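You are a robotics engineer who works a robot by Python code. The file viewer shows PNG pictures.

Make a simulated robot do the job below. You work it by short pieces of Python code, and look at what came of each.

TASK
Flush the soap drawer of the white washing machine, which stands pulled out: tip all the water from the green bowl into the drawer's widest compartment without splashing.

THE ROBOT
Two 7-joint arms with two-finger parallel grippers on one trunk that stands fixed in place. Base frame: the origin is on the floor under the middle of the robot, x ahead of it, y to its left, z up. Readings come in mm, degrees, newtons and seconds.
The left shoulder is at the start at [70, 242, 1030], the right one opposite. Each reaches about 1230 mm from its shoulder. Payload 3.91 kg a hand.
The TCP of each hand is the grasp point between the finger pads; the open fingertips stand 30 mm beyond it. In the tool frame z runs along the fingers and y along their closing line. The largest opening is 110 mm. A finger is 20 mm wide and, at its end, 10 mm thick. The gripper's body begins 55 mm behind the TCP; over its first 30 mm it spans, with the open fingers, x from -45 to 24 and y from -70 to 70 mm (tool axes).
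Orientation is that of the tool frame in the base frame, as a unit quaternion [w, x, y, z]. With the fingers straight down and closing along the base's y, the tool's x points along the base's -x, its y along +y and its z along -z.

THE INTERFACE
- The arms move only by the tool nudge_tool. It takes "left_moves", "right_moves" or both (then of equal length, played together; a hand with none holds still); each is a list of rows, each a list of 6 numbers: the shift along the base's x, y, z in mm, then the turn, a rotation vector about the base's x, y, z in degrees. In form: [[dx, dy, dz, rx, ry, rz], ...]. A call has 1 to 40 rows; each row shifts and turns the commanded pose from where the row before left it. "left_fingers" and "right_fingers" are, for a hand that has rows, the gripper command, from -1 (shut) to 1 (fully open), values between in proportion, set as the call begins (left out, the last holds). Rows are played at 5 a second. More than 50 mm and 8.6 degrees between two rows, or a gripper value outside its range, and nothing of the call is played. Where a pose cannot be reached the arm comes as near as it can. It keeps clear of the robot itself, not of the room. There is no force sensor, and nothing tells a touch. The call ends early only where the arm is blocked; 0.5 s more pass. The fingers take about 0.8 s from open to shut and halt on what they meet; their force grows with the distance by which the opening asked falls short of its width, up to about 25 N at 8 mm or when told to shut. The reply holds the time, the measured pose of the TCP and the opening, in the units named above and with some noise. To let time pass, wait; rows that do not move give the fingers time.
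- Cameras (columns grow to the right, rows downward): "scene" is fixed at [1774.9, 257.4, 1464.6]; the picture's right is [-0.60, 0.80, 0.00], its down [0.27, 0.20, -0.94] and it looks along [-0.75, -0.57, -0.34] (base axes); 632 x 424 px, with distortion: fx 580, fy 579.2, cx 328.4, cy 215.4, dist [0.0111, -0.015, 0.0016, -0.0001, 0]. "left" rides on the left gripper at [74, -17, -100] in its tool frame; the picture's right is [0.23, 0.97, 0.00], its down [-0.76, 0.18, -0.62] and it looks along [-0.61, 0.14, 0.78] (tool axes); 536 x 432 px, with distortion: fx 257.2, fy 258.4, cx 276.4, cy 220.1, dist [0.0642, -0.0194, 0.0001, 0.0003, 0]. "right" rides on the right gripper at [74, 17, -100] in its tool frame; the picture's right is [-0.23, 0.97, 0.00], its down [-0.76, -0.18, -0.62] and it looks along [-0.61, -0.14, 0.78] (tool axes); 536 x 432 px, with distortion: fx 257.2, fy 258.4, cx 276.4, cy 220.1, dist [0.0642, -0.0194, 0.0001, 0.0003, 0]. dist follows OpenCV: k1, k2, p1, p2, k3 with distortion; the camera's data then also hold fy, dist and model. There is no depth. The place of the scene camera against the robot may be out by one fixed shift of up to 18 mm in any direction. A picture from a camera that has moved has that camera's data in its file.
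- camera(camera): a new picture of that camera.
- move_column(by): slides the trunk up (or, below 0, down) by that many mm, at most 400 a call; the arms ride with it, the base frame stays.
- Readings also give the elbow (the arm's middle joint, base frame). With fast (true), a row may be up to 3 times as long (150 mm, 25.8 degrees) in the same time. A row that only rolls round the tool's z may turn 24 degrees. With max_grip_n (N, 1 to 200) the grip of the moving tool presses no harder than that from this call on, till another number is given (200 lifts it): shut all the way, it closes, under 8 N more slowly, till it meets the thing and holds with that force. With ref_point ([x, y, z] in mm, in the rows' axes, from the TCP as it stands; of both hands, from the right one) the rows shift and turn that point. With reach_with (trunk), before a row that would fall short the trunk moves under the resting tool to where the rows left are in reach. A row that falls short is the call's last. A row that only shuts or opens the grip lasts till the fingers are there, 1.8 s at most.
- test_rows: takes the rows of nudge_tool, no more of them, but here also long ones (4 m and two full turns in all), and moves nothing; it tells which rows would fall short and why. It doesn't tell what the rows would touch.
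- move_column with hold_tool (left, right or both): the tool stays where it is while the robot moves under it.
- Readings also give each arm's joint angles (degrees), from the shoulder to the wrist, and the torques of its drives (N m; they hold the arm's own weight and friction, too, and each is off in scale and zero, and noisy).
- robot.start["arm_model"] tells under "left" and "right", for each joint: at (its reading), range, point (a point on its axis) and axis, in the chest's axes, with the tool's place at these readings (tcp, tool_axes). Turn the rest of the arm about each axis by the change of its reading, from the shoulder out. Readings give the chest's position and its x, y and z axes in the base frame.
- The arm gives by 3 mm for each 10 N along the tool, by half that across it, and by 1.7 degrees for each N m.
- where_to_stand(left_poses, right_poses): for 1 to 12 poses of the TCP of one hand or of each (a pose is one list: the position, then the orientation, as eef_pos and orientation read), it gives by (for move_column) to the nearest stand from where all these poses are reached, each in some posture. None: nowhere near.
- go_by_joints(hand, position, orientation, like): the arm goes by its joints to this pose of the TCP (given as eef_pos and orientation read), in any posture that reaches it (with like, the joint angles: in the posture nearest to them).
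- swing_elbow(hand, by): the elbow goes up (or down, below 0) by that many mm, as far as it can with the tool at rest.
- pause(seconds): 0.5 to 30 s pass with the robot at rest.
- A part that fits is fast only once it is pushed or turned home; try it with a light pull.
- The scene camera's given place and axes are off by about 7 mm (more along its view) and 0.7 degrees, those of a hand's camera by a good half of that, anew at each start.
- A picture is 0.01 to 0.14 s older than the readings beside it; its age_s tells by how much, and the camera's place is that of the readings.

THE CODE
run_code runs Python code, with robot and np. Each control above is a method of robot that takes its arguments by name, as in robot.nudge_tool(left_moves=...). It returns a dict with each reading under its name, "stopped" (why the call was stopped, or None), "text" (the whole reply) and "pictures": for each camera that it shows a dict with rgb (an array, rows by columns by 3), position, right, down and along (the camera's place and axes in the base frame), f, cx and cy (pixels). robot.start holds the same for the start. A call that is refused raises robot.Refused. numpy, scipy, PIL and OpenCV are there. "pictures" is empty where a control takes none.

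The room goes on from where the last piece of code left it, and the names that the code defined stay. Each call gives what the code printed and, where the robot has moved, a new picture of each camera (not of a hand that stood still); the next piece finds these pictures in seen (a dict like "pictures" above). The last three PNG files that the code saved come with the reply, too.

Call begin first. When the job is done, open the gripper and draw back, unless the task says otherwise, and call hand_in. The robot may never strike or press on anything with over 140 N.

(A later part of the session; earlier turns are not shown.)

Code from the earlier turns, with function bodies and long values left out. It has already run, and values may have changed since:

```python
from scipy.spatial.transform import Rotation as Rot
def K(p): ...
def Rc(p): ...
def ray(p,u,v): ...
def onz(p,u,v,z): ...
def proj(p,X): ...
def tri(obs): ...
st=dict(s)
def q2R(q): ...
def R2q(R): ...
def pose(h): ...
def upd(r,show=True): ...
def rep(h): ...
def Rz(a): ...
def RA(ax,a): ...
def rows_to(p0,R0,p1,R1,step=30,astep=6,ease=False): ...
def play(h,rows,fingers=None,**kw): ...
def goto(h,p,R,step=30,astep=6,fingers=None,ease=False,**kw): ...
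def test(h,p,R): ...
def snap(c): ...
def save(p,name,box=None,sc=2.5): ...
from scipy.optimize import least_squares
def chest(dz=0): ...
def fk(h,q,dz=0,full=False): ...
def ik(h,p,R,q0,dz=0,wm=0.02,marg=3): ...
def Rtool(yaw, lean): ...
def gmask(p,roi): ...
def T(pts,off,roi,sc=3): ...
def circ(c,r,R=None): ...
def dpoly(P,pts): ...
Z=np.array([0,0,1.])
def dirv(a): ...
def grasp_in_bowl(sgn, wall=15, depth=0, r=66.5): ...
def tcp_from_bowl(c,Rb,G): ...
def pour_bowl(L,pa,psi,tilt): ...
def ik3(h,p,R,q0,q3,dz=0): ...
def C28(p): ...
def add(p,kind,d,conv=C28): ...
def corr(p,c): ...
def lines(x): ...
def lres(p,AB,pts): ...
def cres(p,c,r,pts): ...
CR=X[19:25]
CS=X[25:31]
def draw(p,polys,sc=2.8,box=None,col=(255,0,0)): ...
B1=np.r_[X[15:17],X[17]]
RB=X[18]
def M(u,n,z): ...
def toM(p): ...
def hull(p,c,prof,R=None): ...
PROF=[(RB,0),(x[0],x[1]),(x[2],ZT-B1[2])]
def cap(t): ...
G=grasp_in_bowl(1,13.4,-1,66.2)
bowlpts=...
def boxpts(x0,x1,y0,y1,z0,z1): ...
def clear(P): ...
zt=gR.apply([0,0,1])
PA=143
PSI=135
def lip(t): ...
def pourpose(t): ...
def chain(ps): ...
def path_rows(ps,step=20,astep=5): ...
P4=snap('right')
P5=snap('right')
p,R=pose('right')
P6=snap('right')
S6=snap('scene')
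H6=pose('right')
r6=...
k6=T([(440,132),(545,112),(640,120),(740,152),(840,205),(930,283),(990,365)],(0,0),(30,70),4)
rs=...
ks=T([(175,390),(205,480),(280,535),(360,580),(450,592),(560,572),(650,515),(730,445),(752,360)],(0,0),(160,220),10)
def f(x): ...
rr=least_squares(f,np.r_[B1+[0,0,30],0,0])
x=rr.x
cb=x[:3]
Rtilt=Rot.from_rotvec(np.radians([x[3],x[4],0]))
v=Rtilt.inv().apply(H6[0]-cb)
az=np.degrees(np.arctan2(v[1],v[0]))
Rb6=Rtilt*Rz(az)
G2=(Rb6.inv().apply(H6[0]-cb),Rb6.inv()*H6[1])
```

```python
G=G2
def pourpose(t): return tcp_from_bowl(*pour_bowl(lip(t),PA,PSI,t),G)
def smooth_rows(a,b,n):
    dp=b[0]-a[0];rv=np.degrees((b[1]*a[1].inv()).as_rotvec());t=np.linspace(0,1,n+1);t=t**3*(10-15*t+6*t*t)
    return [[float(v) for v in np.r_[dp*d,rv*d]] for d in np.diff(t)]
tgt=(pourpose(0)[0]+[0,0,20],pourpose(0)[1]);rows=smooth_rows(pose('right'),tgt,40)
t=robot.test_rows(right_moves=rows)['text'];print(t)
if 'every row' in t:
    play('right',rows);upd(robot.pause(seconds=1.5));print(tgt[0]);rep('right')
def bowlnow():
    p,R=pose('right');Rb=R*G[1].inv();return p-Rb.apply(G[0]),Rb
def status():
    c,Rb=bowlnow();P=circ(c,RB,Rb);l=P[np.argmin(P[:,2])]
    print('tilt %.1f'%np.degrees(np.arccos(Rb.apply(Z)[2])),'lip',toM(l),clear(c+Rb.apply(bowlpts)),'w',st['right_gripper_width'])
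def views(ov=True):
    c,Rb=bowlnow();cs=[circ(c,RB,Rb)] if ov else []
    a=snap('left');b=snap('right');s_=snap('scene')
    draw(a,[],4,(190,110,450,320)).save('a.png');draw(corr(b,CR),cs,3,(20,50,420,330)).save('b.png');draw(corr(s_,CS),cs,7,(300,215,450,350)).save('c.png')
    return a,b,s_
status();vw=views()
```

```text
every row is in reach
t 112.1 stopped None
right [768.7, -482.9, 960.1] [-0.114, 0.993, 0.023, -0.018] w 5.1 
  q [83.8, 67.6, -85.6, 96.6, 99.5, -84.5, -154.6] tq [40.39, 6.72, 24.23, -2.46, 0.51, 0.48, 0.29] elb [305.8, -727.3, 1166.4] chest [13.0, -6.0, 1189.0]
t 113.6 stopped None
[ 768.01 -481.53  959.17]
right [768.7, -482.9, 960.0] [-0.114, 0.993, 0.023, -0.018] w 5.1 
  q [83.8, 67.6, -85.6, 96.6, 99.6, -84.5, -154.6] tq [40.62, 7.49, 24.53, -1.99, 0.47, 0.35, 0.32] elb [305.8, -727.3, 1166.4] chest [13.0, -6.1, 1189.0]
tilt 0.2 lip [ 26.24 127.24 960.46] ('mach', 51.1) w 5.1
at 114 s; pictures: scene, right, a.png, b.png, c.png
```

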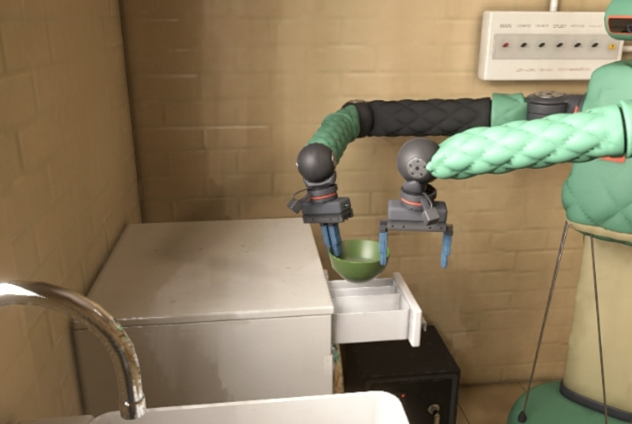

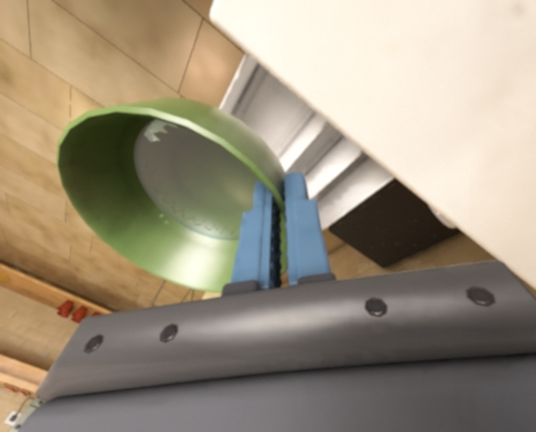

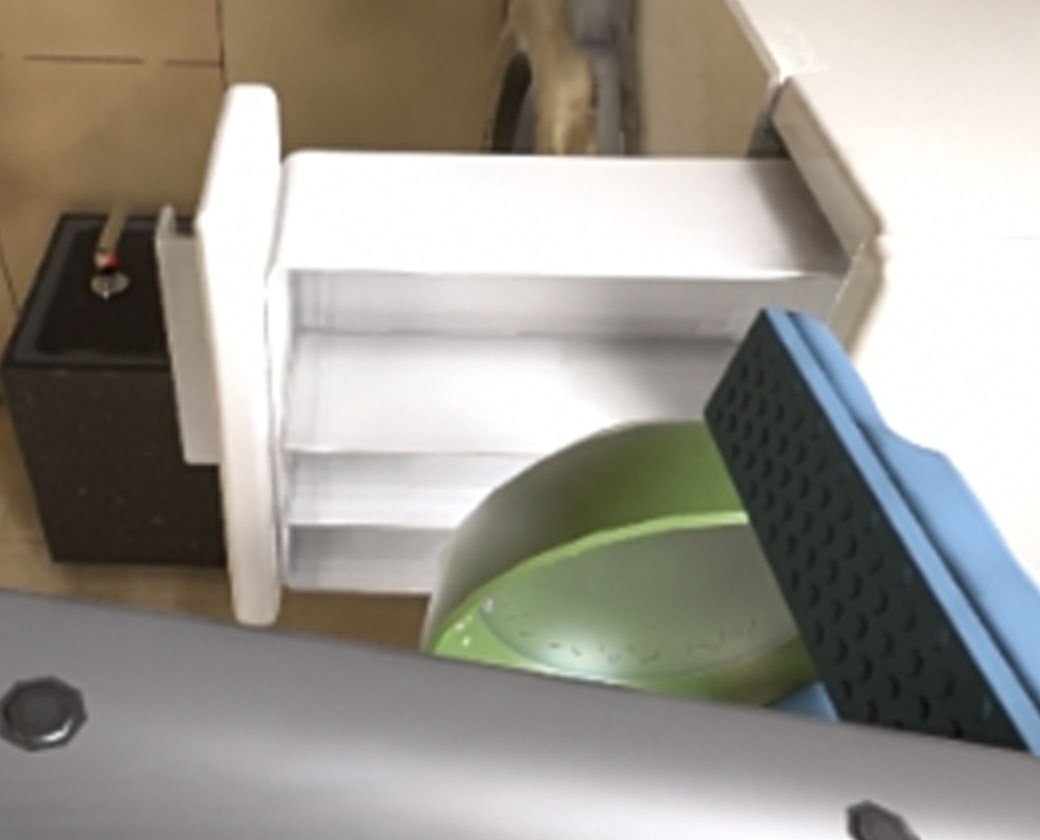

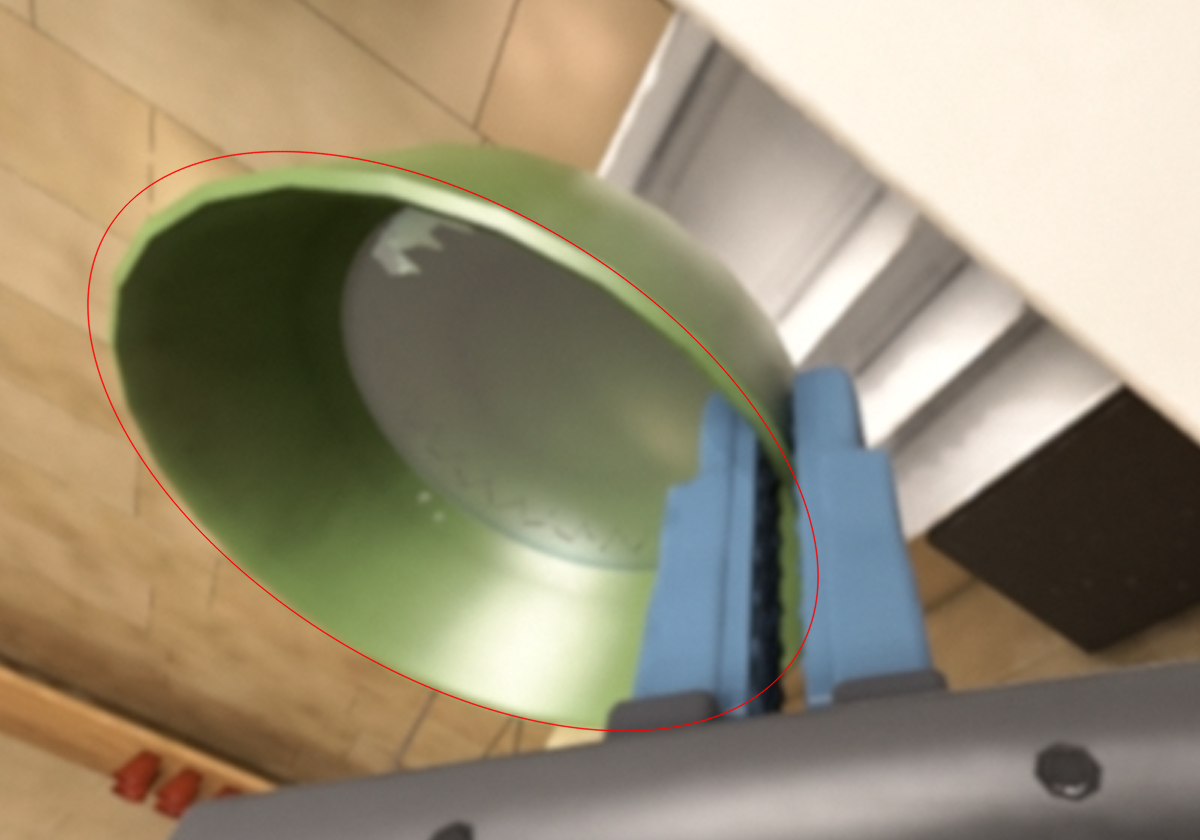

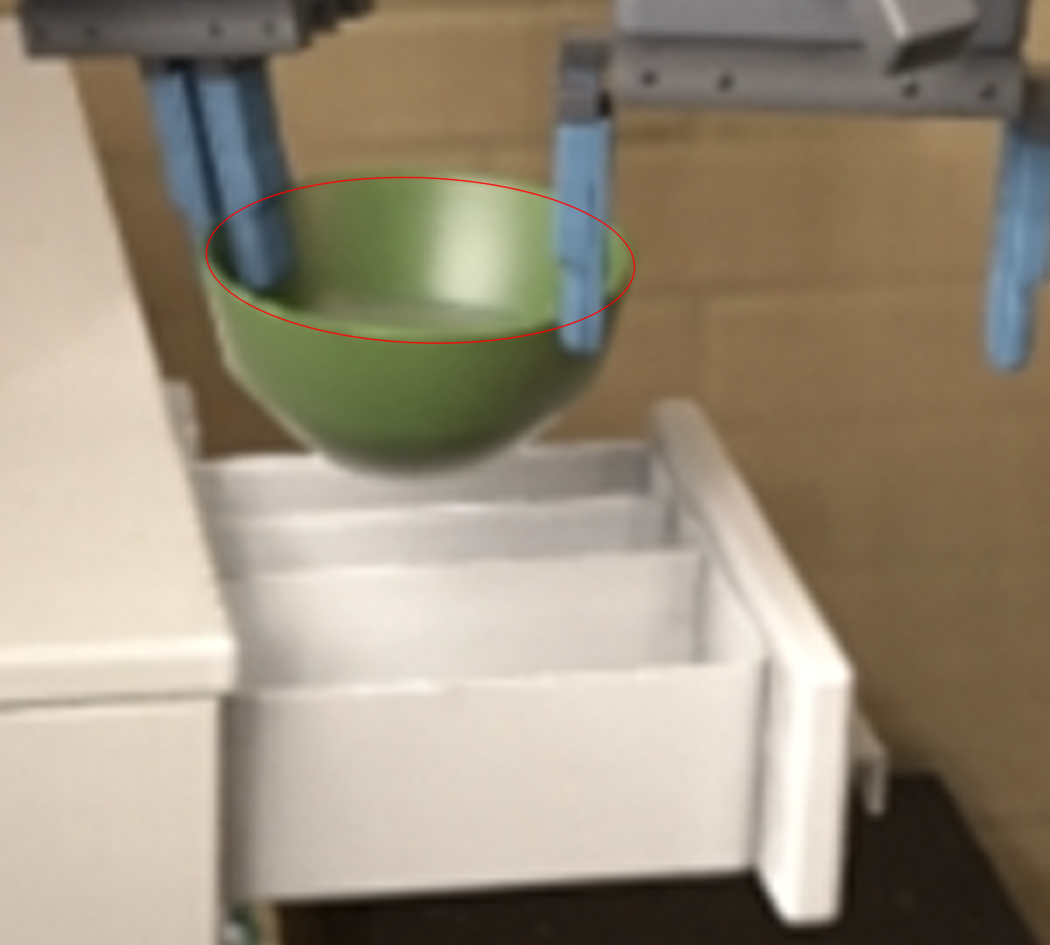

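```python
for P_,H_ in((P6,H6),(vw[1],pose('right'))): print(H_[1].inv().apply(P_['position']-H_[0]))
def tilt_rows(ts,dz=None,start=None):
    ps=[pourpose(t) for t in ts]
    if dz is not None: ps=[(p+[0,0,d],R) for (p,R),d in zip(ps,dz)]
    return [[float(v) for v in np.r_[b[0]-a[0],np.degrees((b[1]*a[1].inv()).as_rotvec())]] for a,b in zip(ps[:-1],ps[1:])]
e=np.linspace(0,1,36);e=e*e*(3-2*e)
play('right',tilt_rows(28*e,20*(1-e)));upd(robot.pause(seconds=1))
status();print(toM(lip(28)));vw=views()
```

```text
[  74.79   17.12 -101.2 ]
[  72.21   16.8  -100.4 ]
t 120.9 stopped None
right [761.8, -478.7, 937.7] [0.038, 0.984, 0.043, 0.169] w 5.6 
  q [83.7, 71.5, -89.4, 110.1, 70.0, -72.6, -143.2] tq [36.27, 7.28, 24.47, -1.12, -0.43, 0.68, 0.27] elb [273.4, -746.6, 1166.3] chest [12.4, -6.6, 1187.7]
t 122.0 stopped None
tilt 27.9 lip [ 64.92 128.38 884.44] ('mach', 17.1) w 5.6
[ 65.   129.4  882.53]
at 122 s; pictures: scene, right, a.png, b.png, c.png
```

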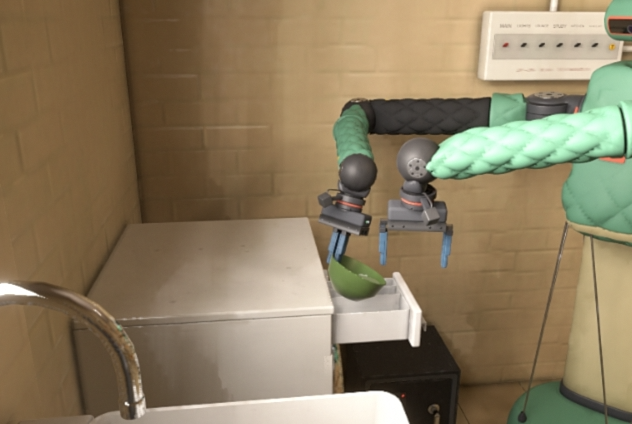

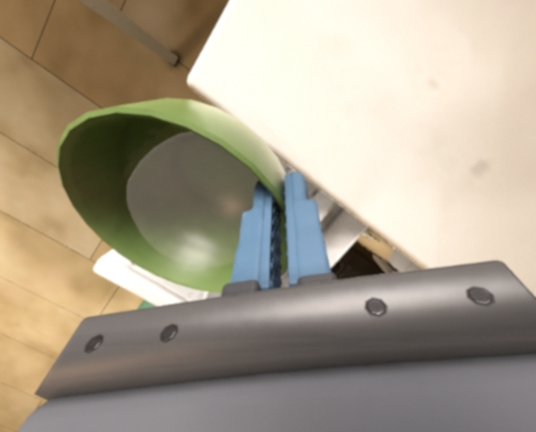

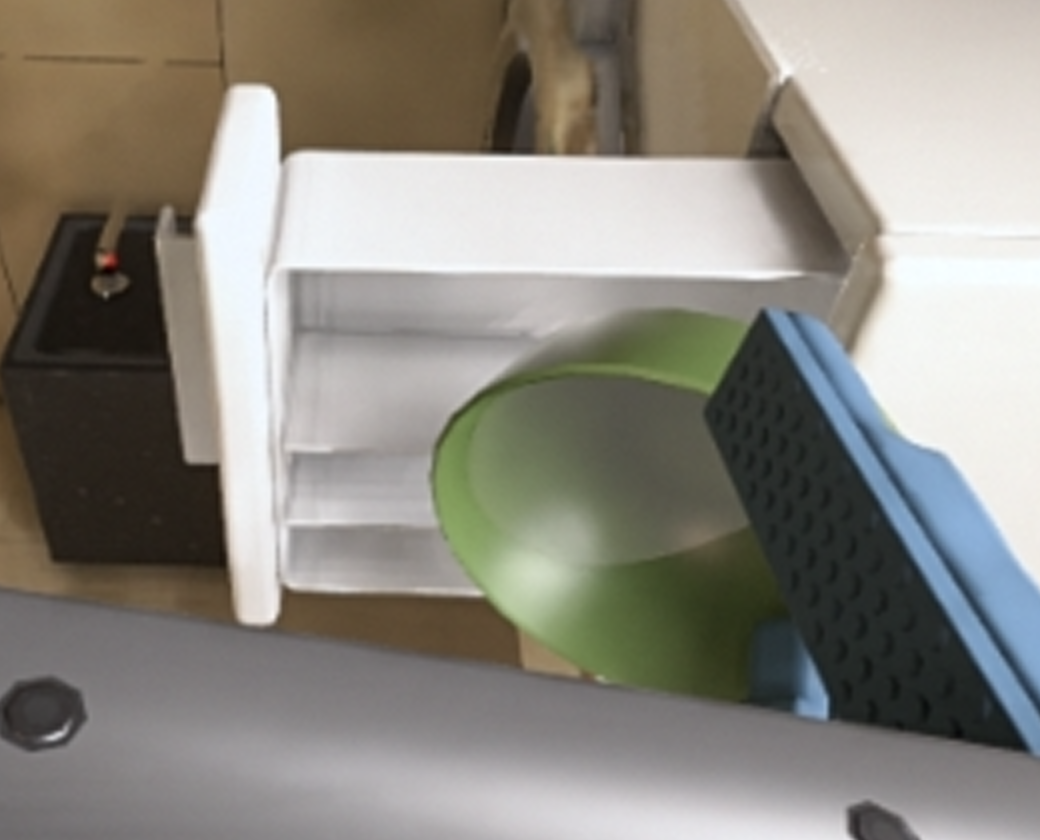

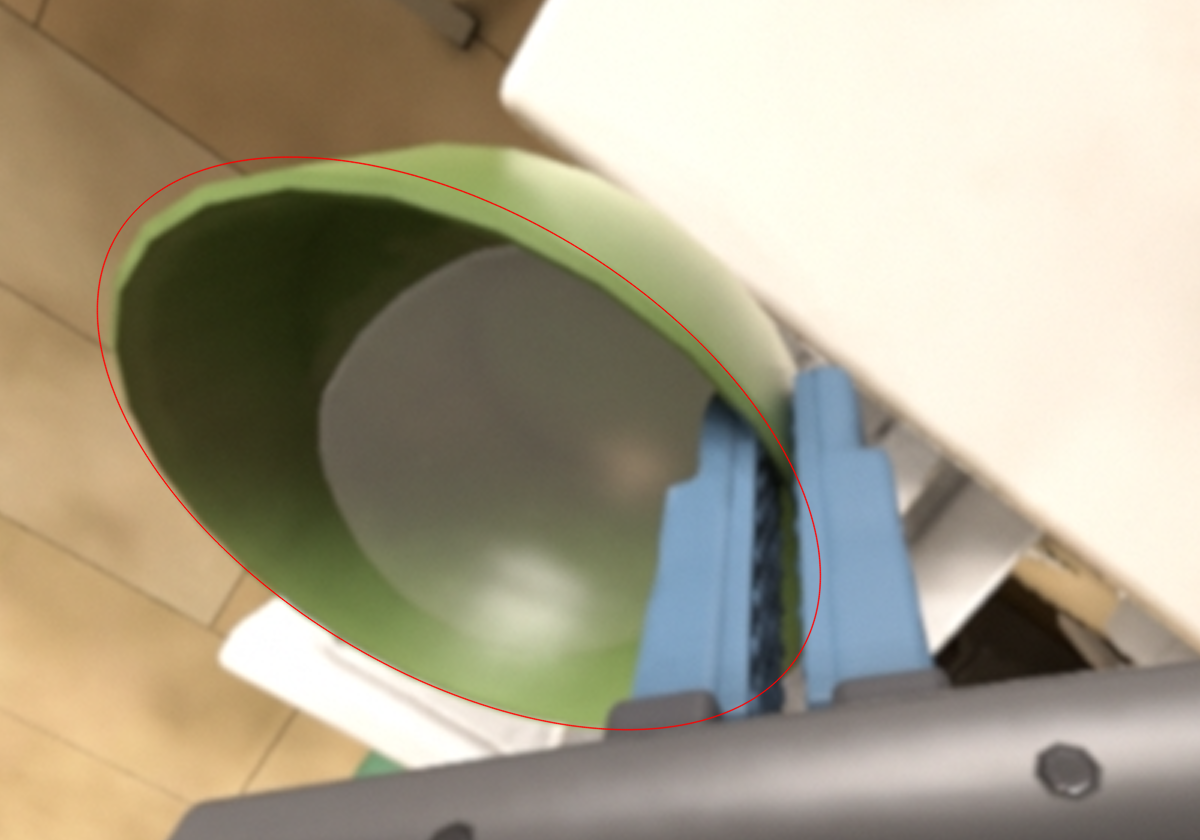

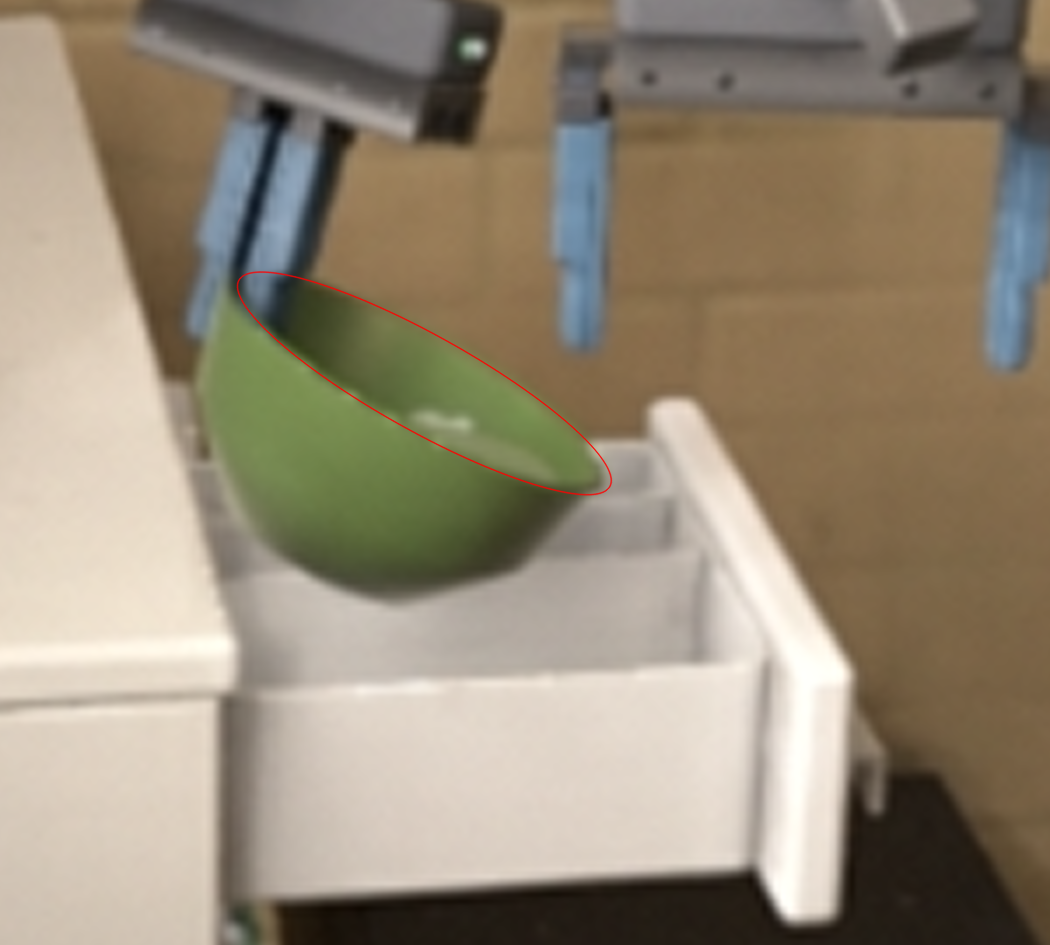

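```python
ts=np.r_[28,28.15,28.45,np.arange(28.9,42.01,0.4)];TL=ts[-1]
play('right',tilt_rows(ts))
status();vw=views(False)
```

```text
t 129.2 stopped None
right [752.0, -474.5, 937.6] [0.111, 0.958, 0.049, 0.258] w 5.6 
  q [82.0, 73.1, -90.1, 116.5, 53.0, -70.9, -135.3] tq [35.33, 8.13, 24.23, -1.1, -0.94, 0.88, 0.43] elb [259.3, -749.3, 1165.7] chest [12.1, -6.6, 1187.7]
tilt 41.5 lip [ 66.88 122.87 862.07] ('mach', 15.2) w 5.6
at 129 s; pictures: scene, right, a.png, b.png, c.png
```

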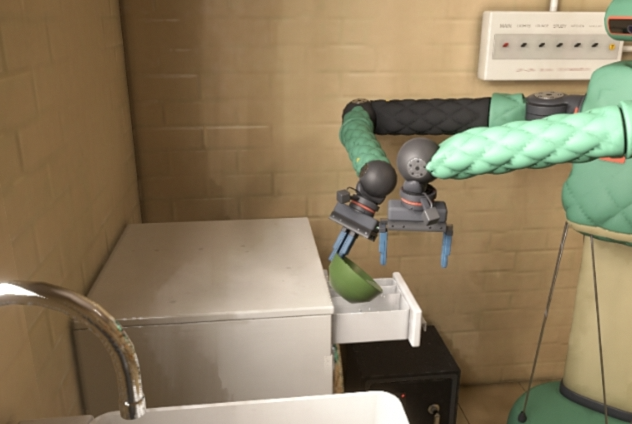

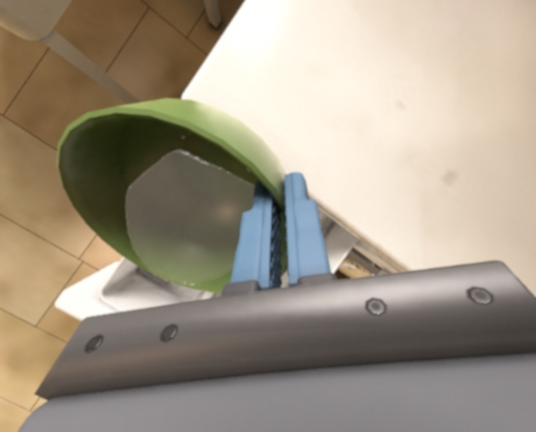

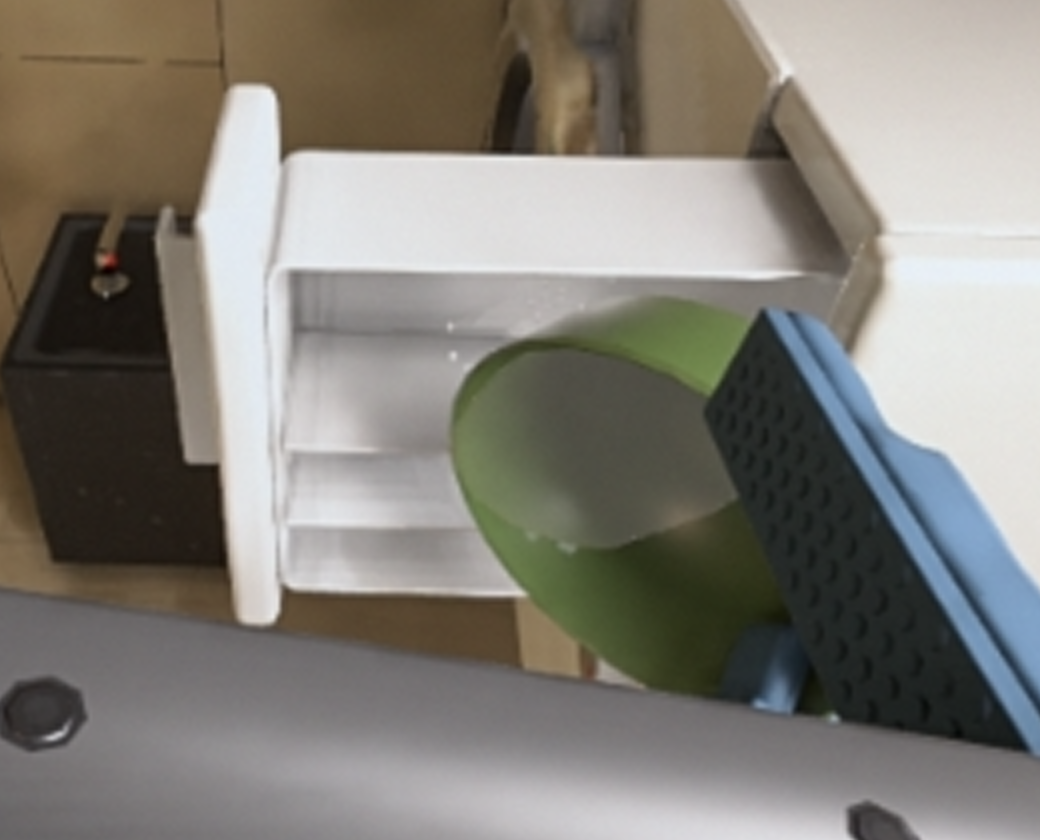

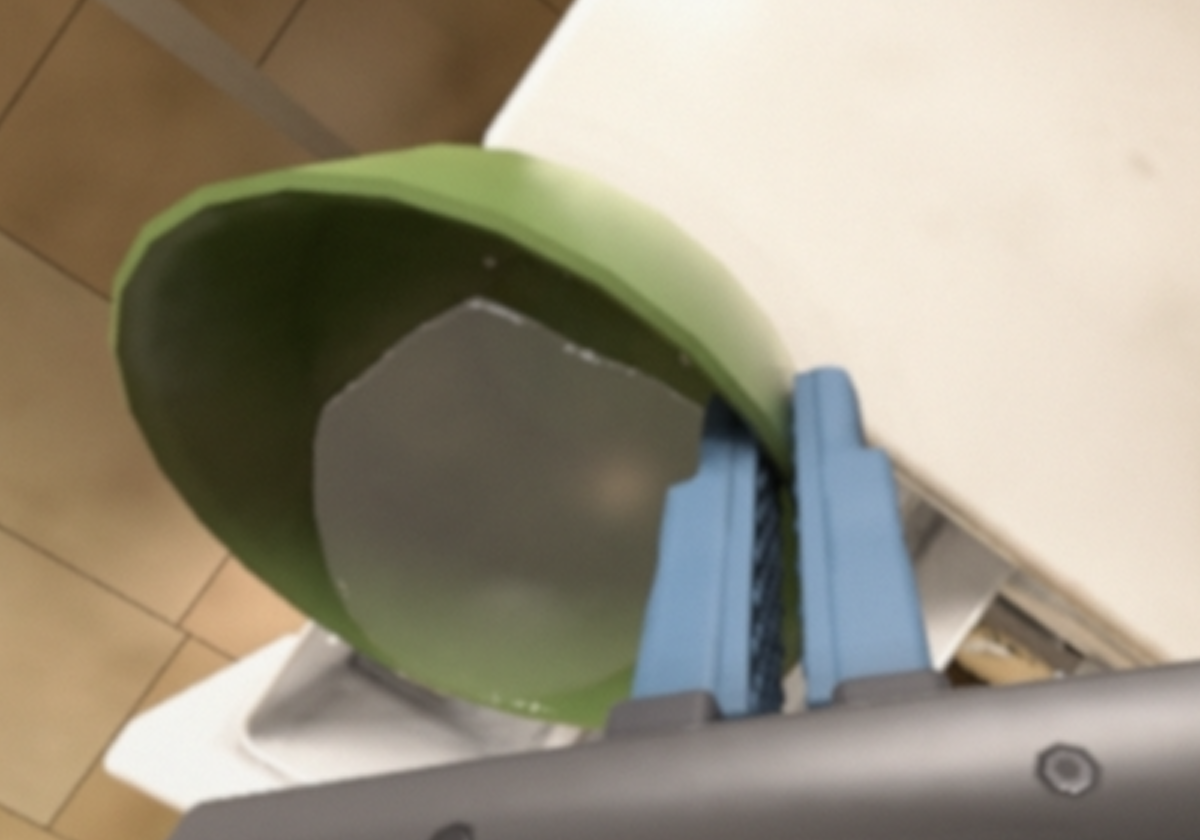

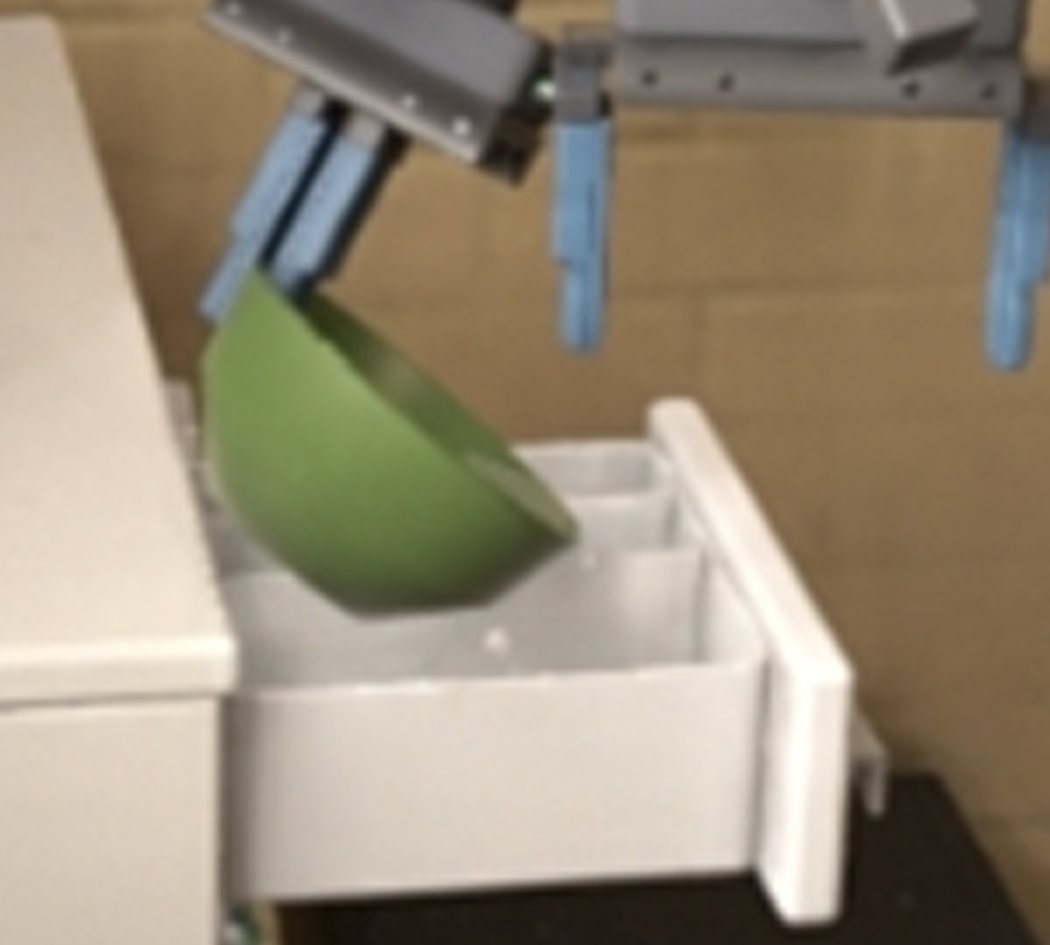

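```python
ts=np.r_[TL,TL+.2,np.arange(TL+.6,58.01,0.55)];TL=ts[-1]
play('right',tilt_rows(ts))
status();vw=views(False)
```

```text
t 139.1 stopped None
right [740.8, -467.8, 940.2] [0.195, 0.911, 0.06, 0.359] w 5.6 
  q [79.0, 73.9, -91.6, 122.3, 31.4, -72.4, -126.3] tq [32.93, 9.25, 22.78, -1.03, -1.55, 0.49, 0.44] elb [250.0, -751.3, 1157.1] chest [11.7, -7.0, 1191.1]
tilt 57.5 lip [ 66.99 111.7  843.72] ('mach', 14.5) w 5.6
at 139 s; pictures: scene, right, a.png, b.png, c.png
```

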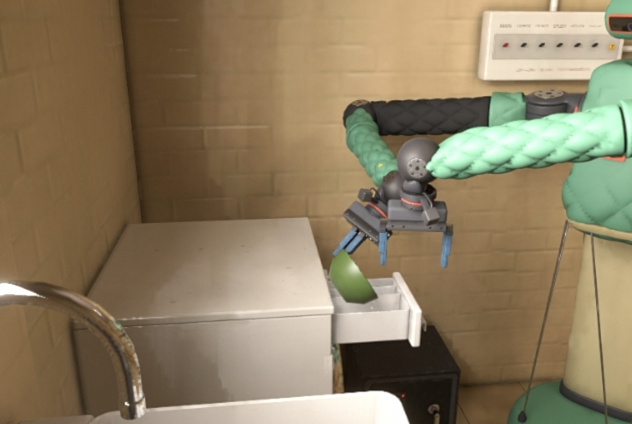

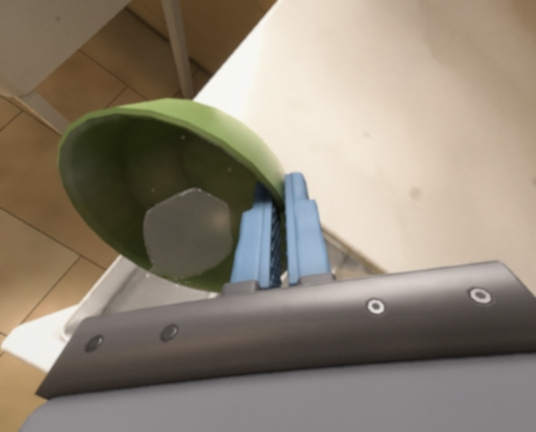

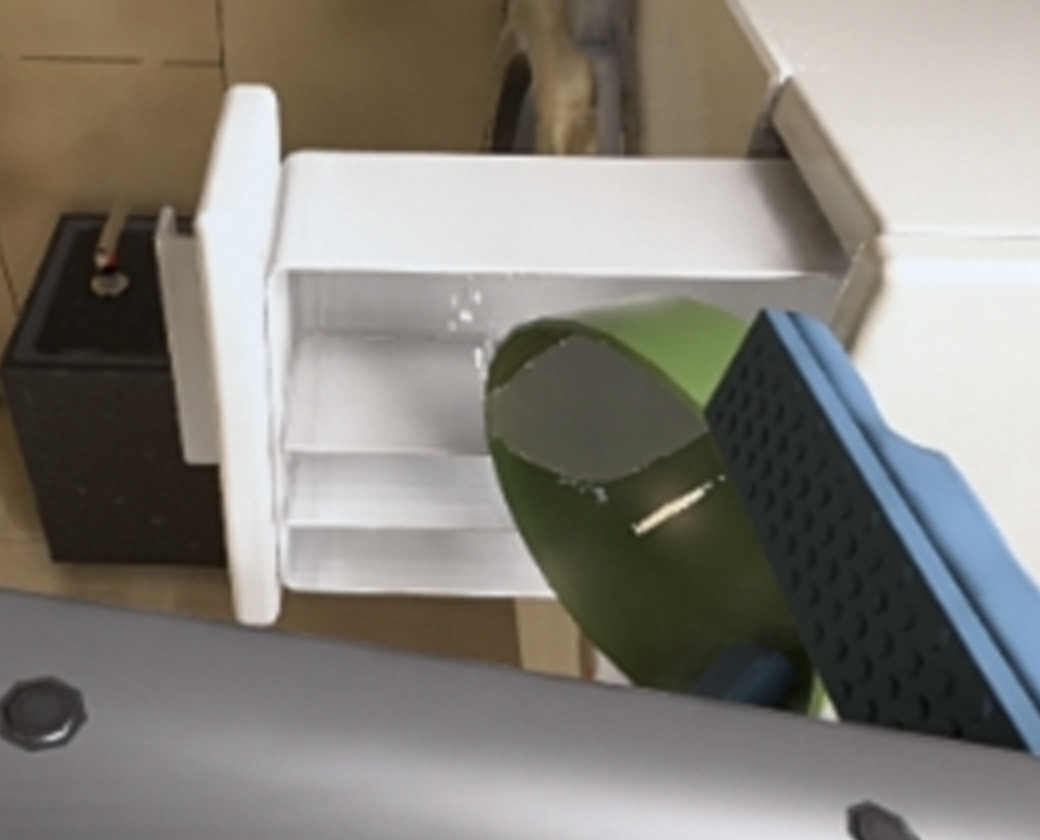

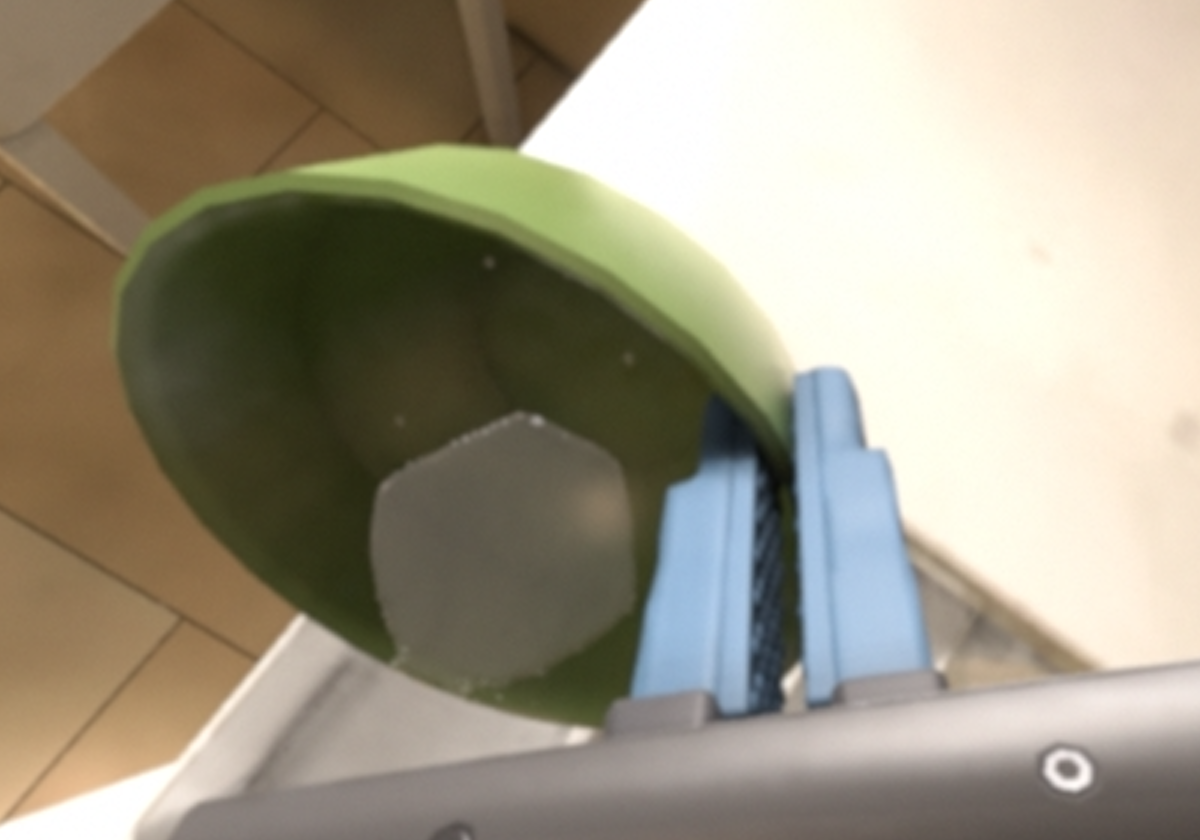

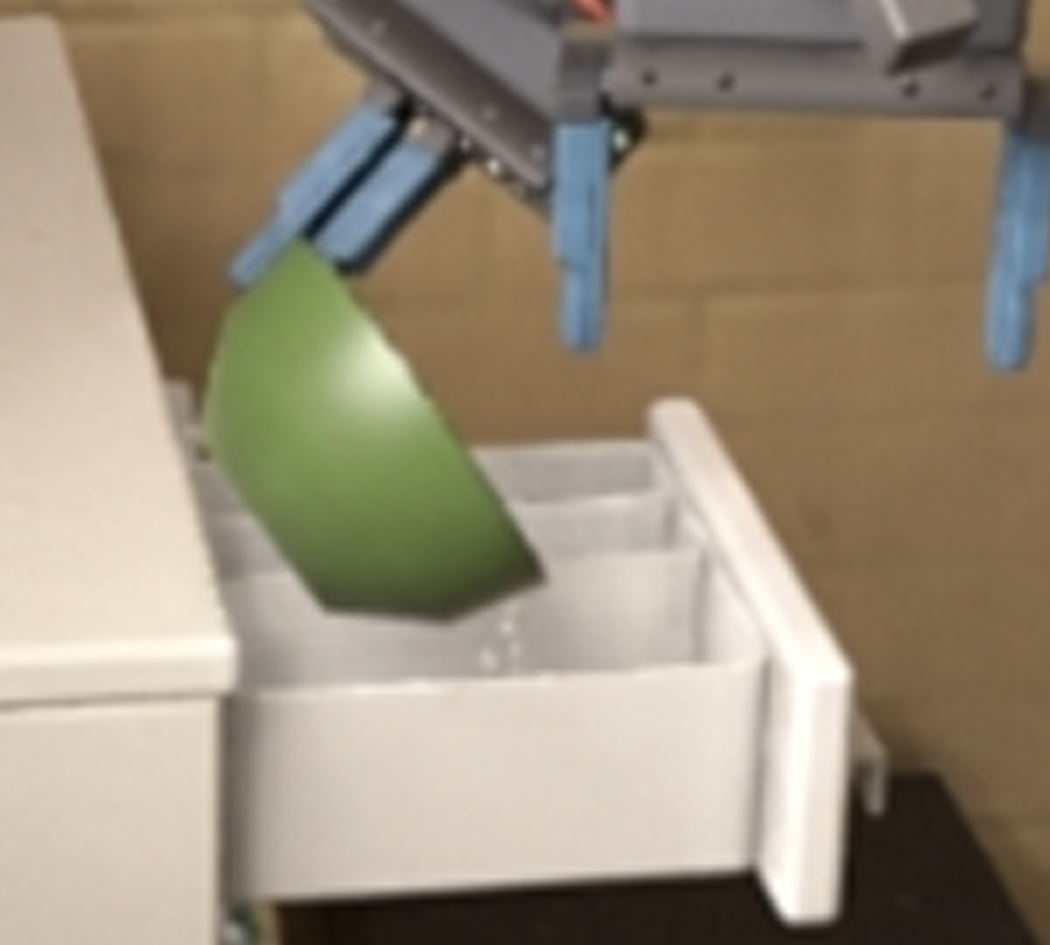

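```python
ts=np.r_[TL,TL+.3,np.arange(TL+.9,76,0.7),np.arange(76.5,96,1.6),97.3,98];TL=ts[-1];print(len(ts))
play('right',tilt_rows(ts));upd(robot.pause(seconds=6))
status();vw=views(False)
```

```text
42
t 150.9 stopped None
t 151.6 stopped None
right [695.2, -437.1, 948.6] [0.388, 0.715, 0.075, 0.576] w 5.6 
  q [71.6, 71.6, -99.7, 129.5, -21.3, -89.4, -113.4] tq [30.0, 13.92, 19.71, 2.42, -1.74, -0.33, 0.5] elb [263.4, -744.7, 1118.1] chest [10.8, -6.3, 1190.9]
t 157.6 stopped None
tilt 97.9 lip [ 66.37  88.89 834.74] ('w0', 20.8) w 5.6
at 158 s; pictures: scene, right, a.png, b.png, c.png
```

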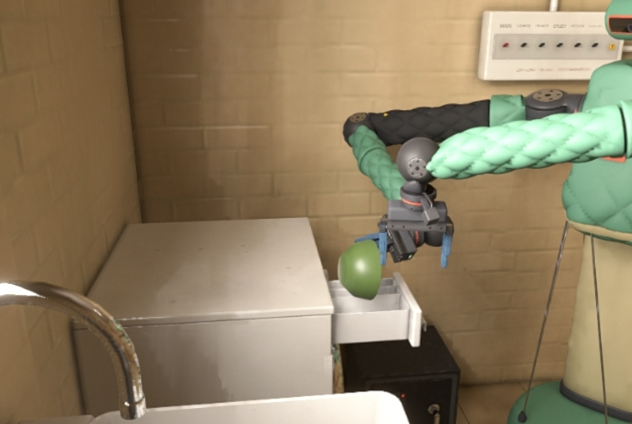

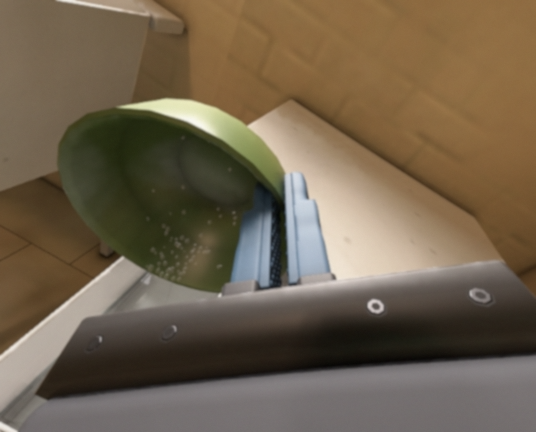

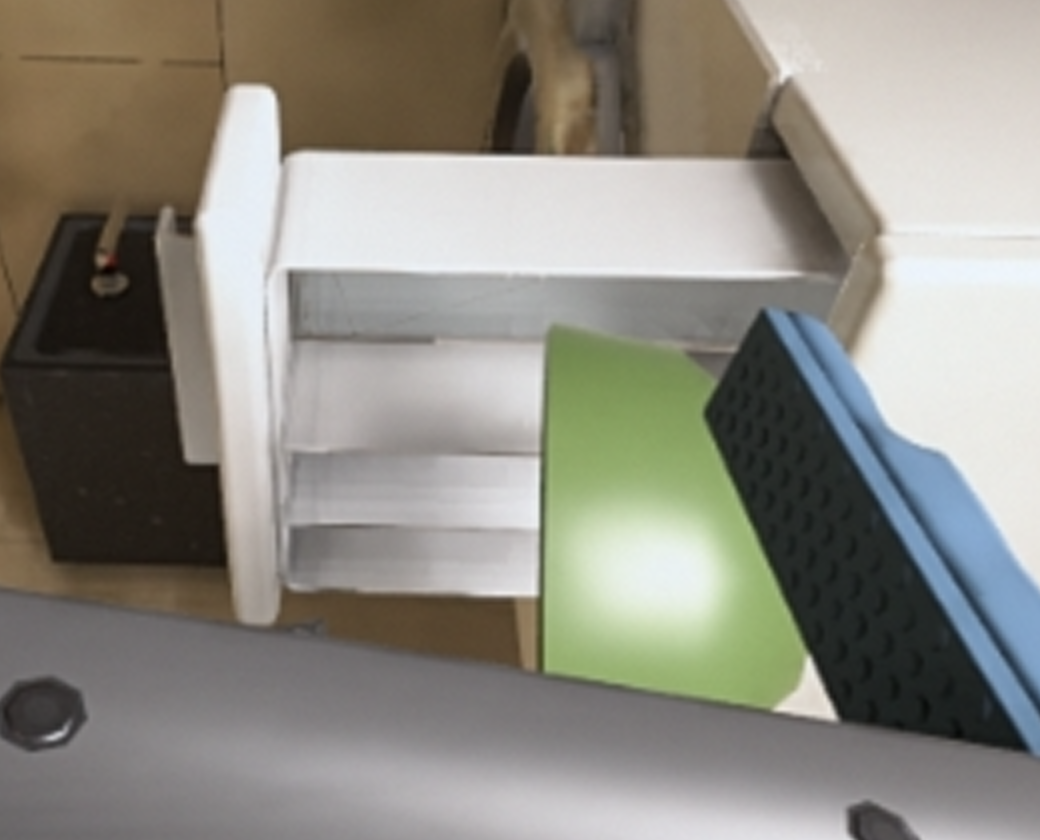

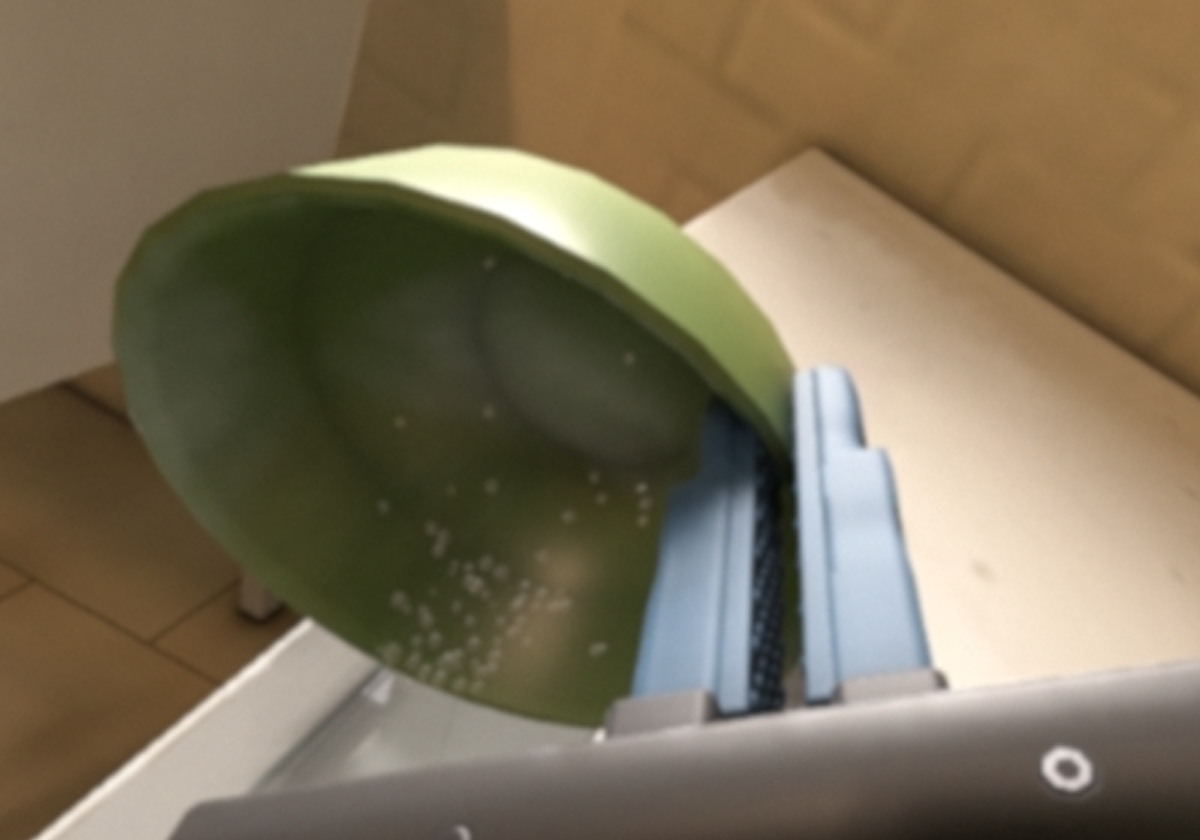

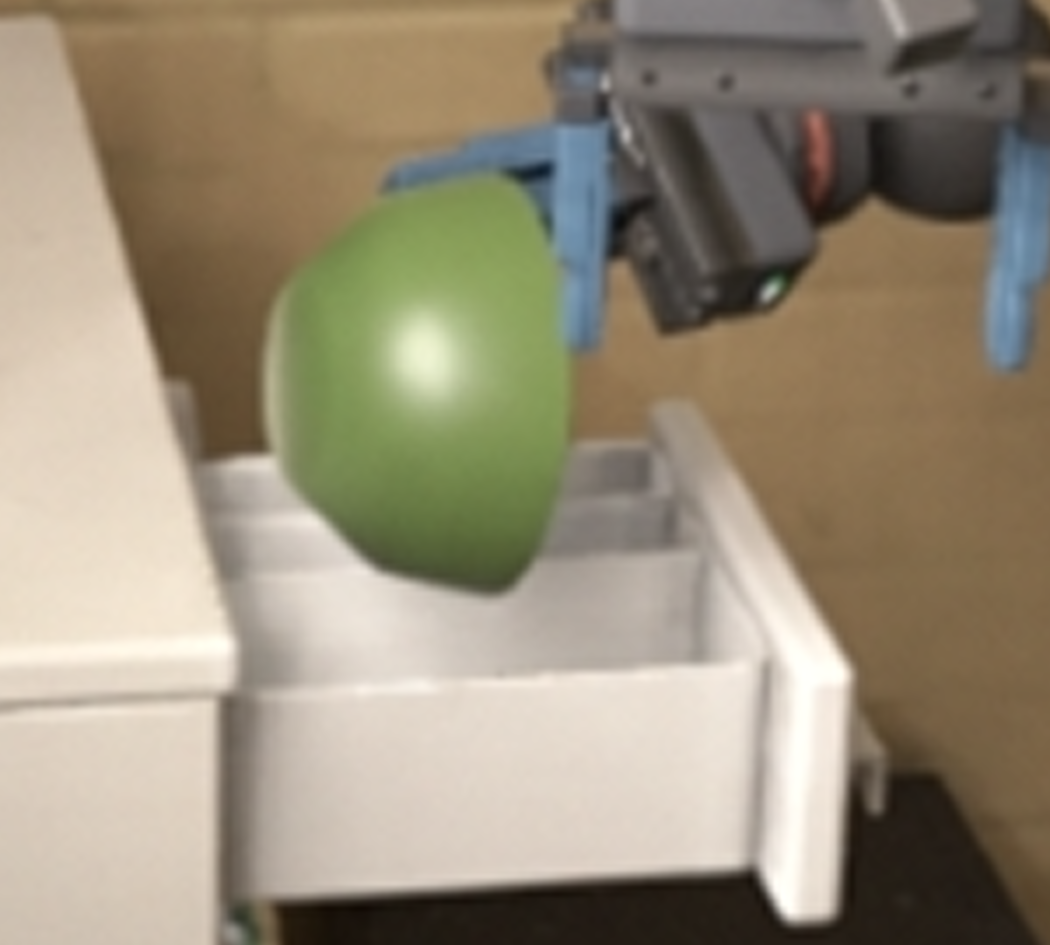

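```python
upd(robot.pause(seconds=5))
e=np.linspace(0,1,41);e=e*e*(3-2*e)
play('right',tilt_rows(TL*(1-e),np.minimum(1,e*4)*12+e*18));upd(robot.pause(seconds=4))
status();vw=views(False)
```

```text
t 162.6 stopped None
t 170.8 stopped None
right [767.8, -482.6, 968.7] [-0.115, 0.993, 0.024, -0.019] w 5.2 
  q [85.5, 67.7, -86.8, 96.6, 100.3, -84.8, -154.6] tq [39.76, 6.5, 24.14, -1.97, 0.16, 0.33, 0.33] elb [311.0, -729.3, 1171.9] chest [11.6, -7.2, 1188.7]
t 174.8 stopped None
tilt 0.2 lip [ 31.89 130.12 969.16] ('mach', 58.5) w 5.2
at 175 s; pictures: scene, right, a.png, b.png, c.png
```

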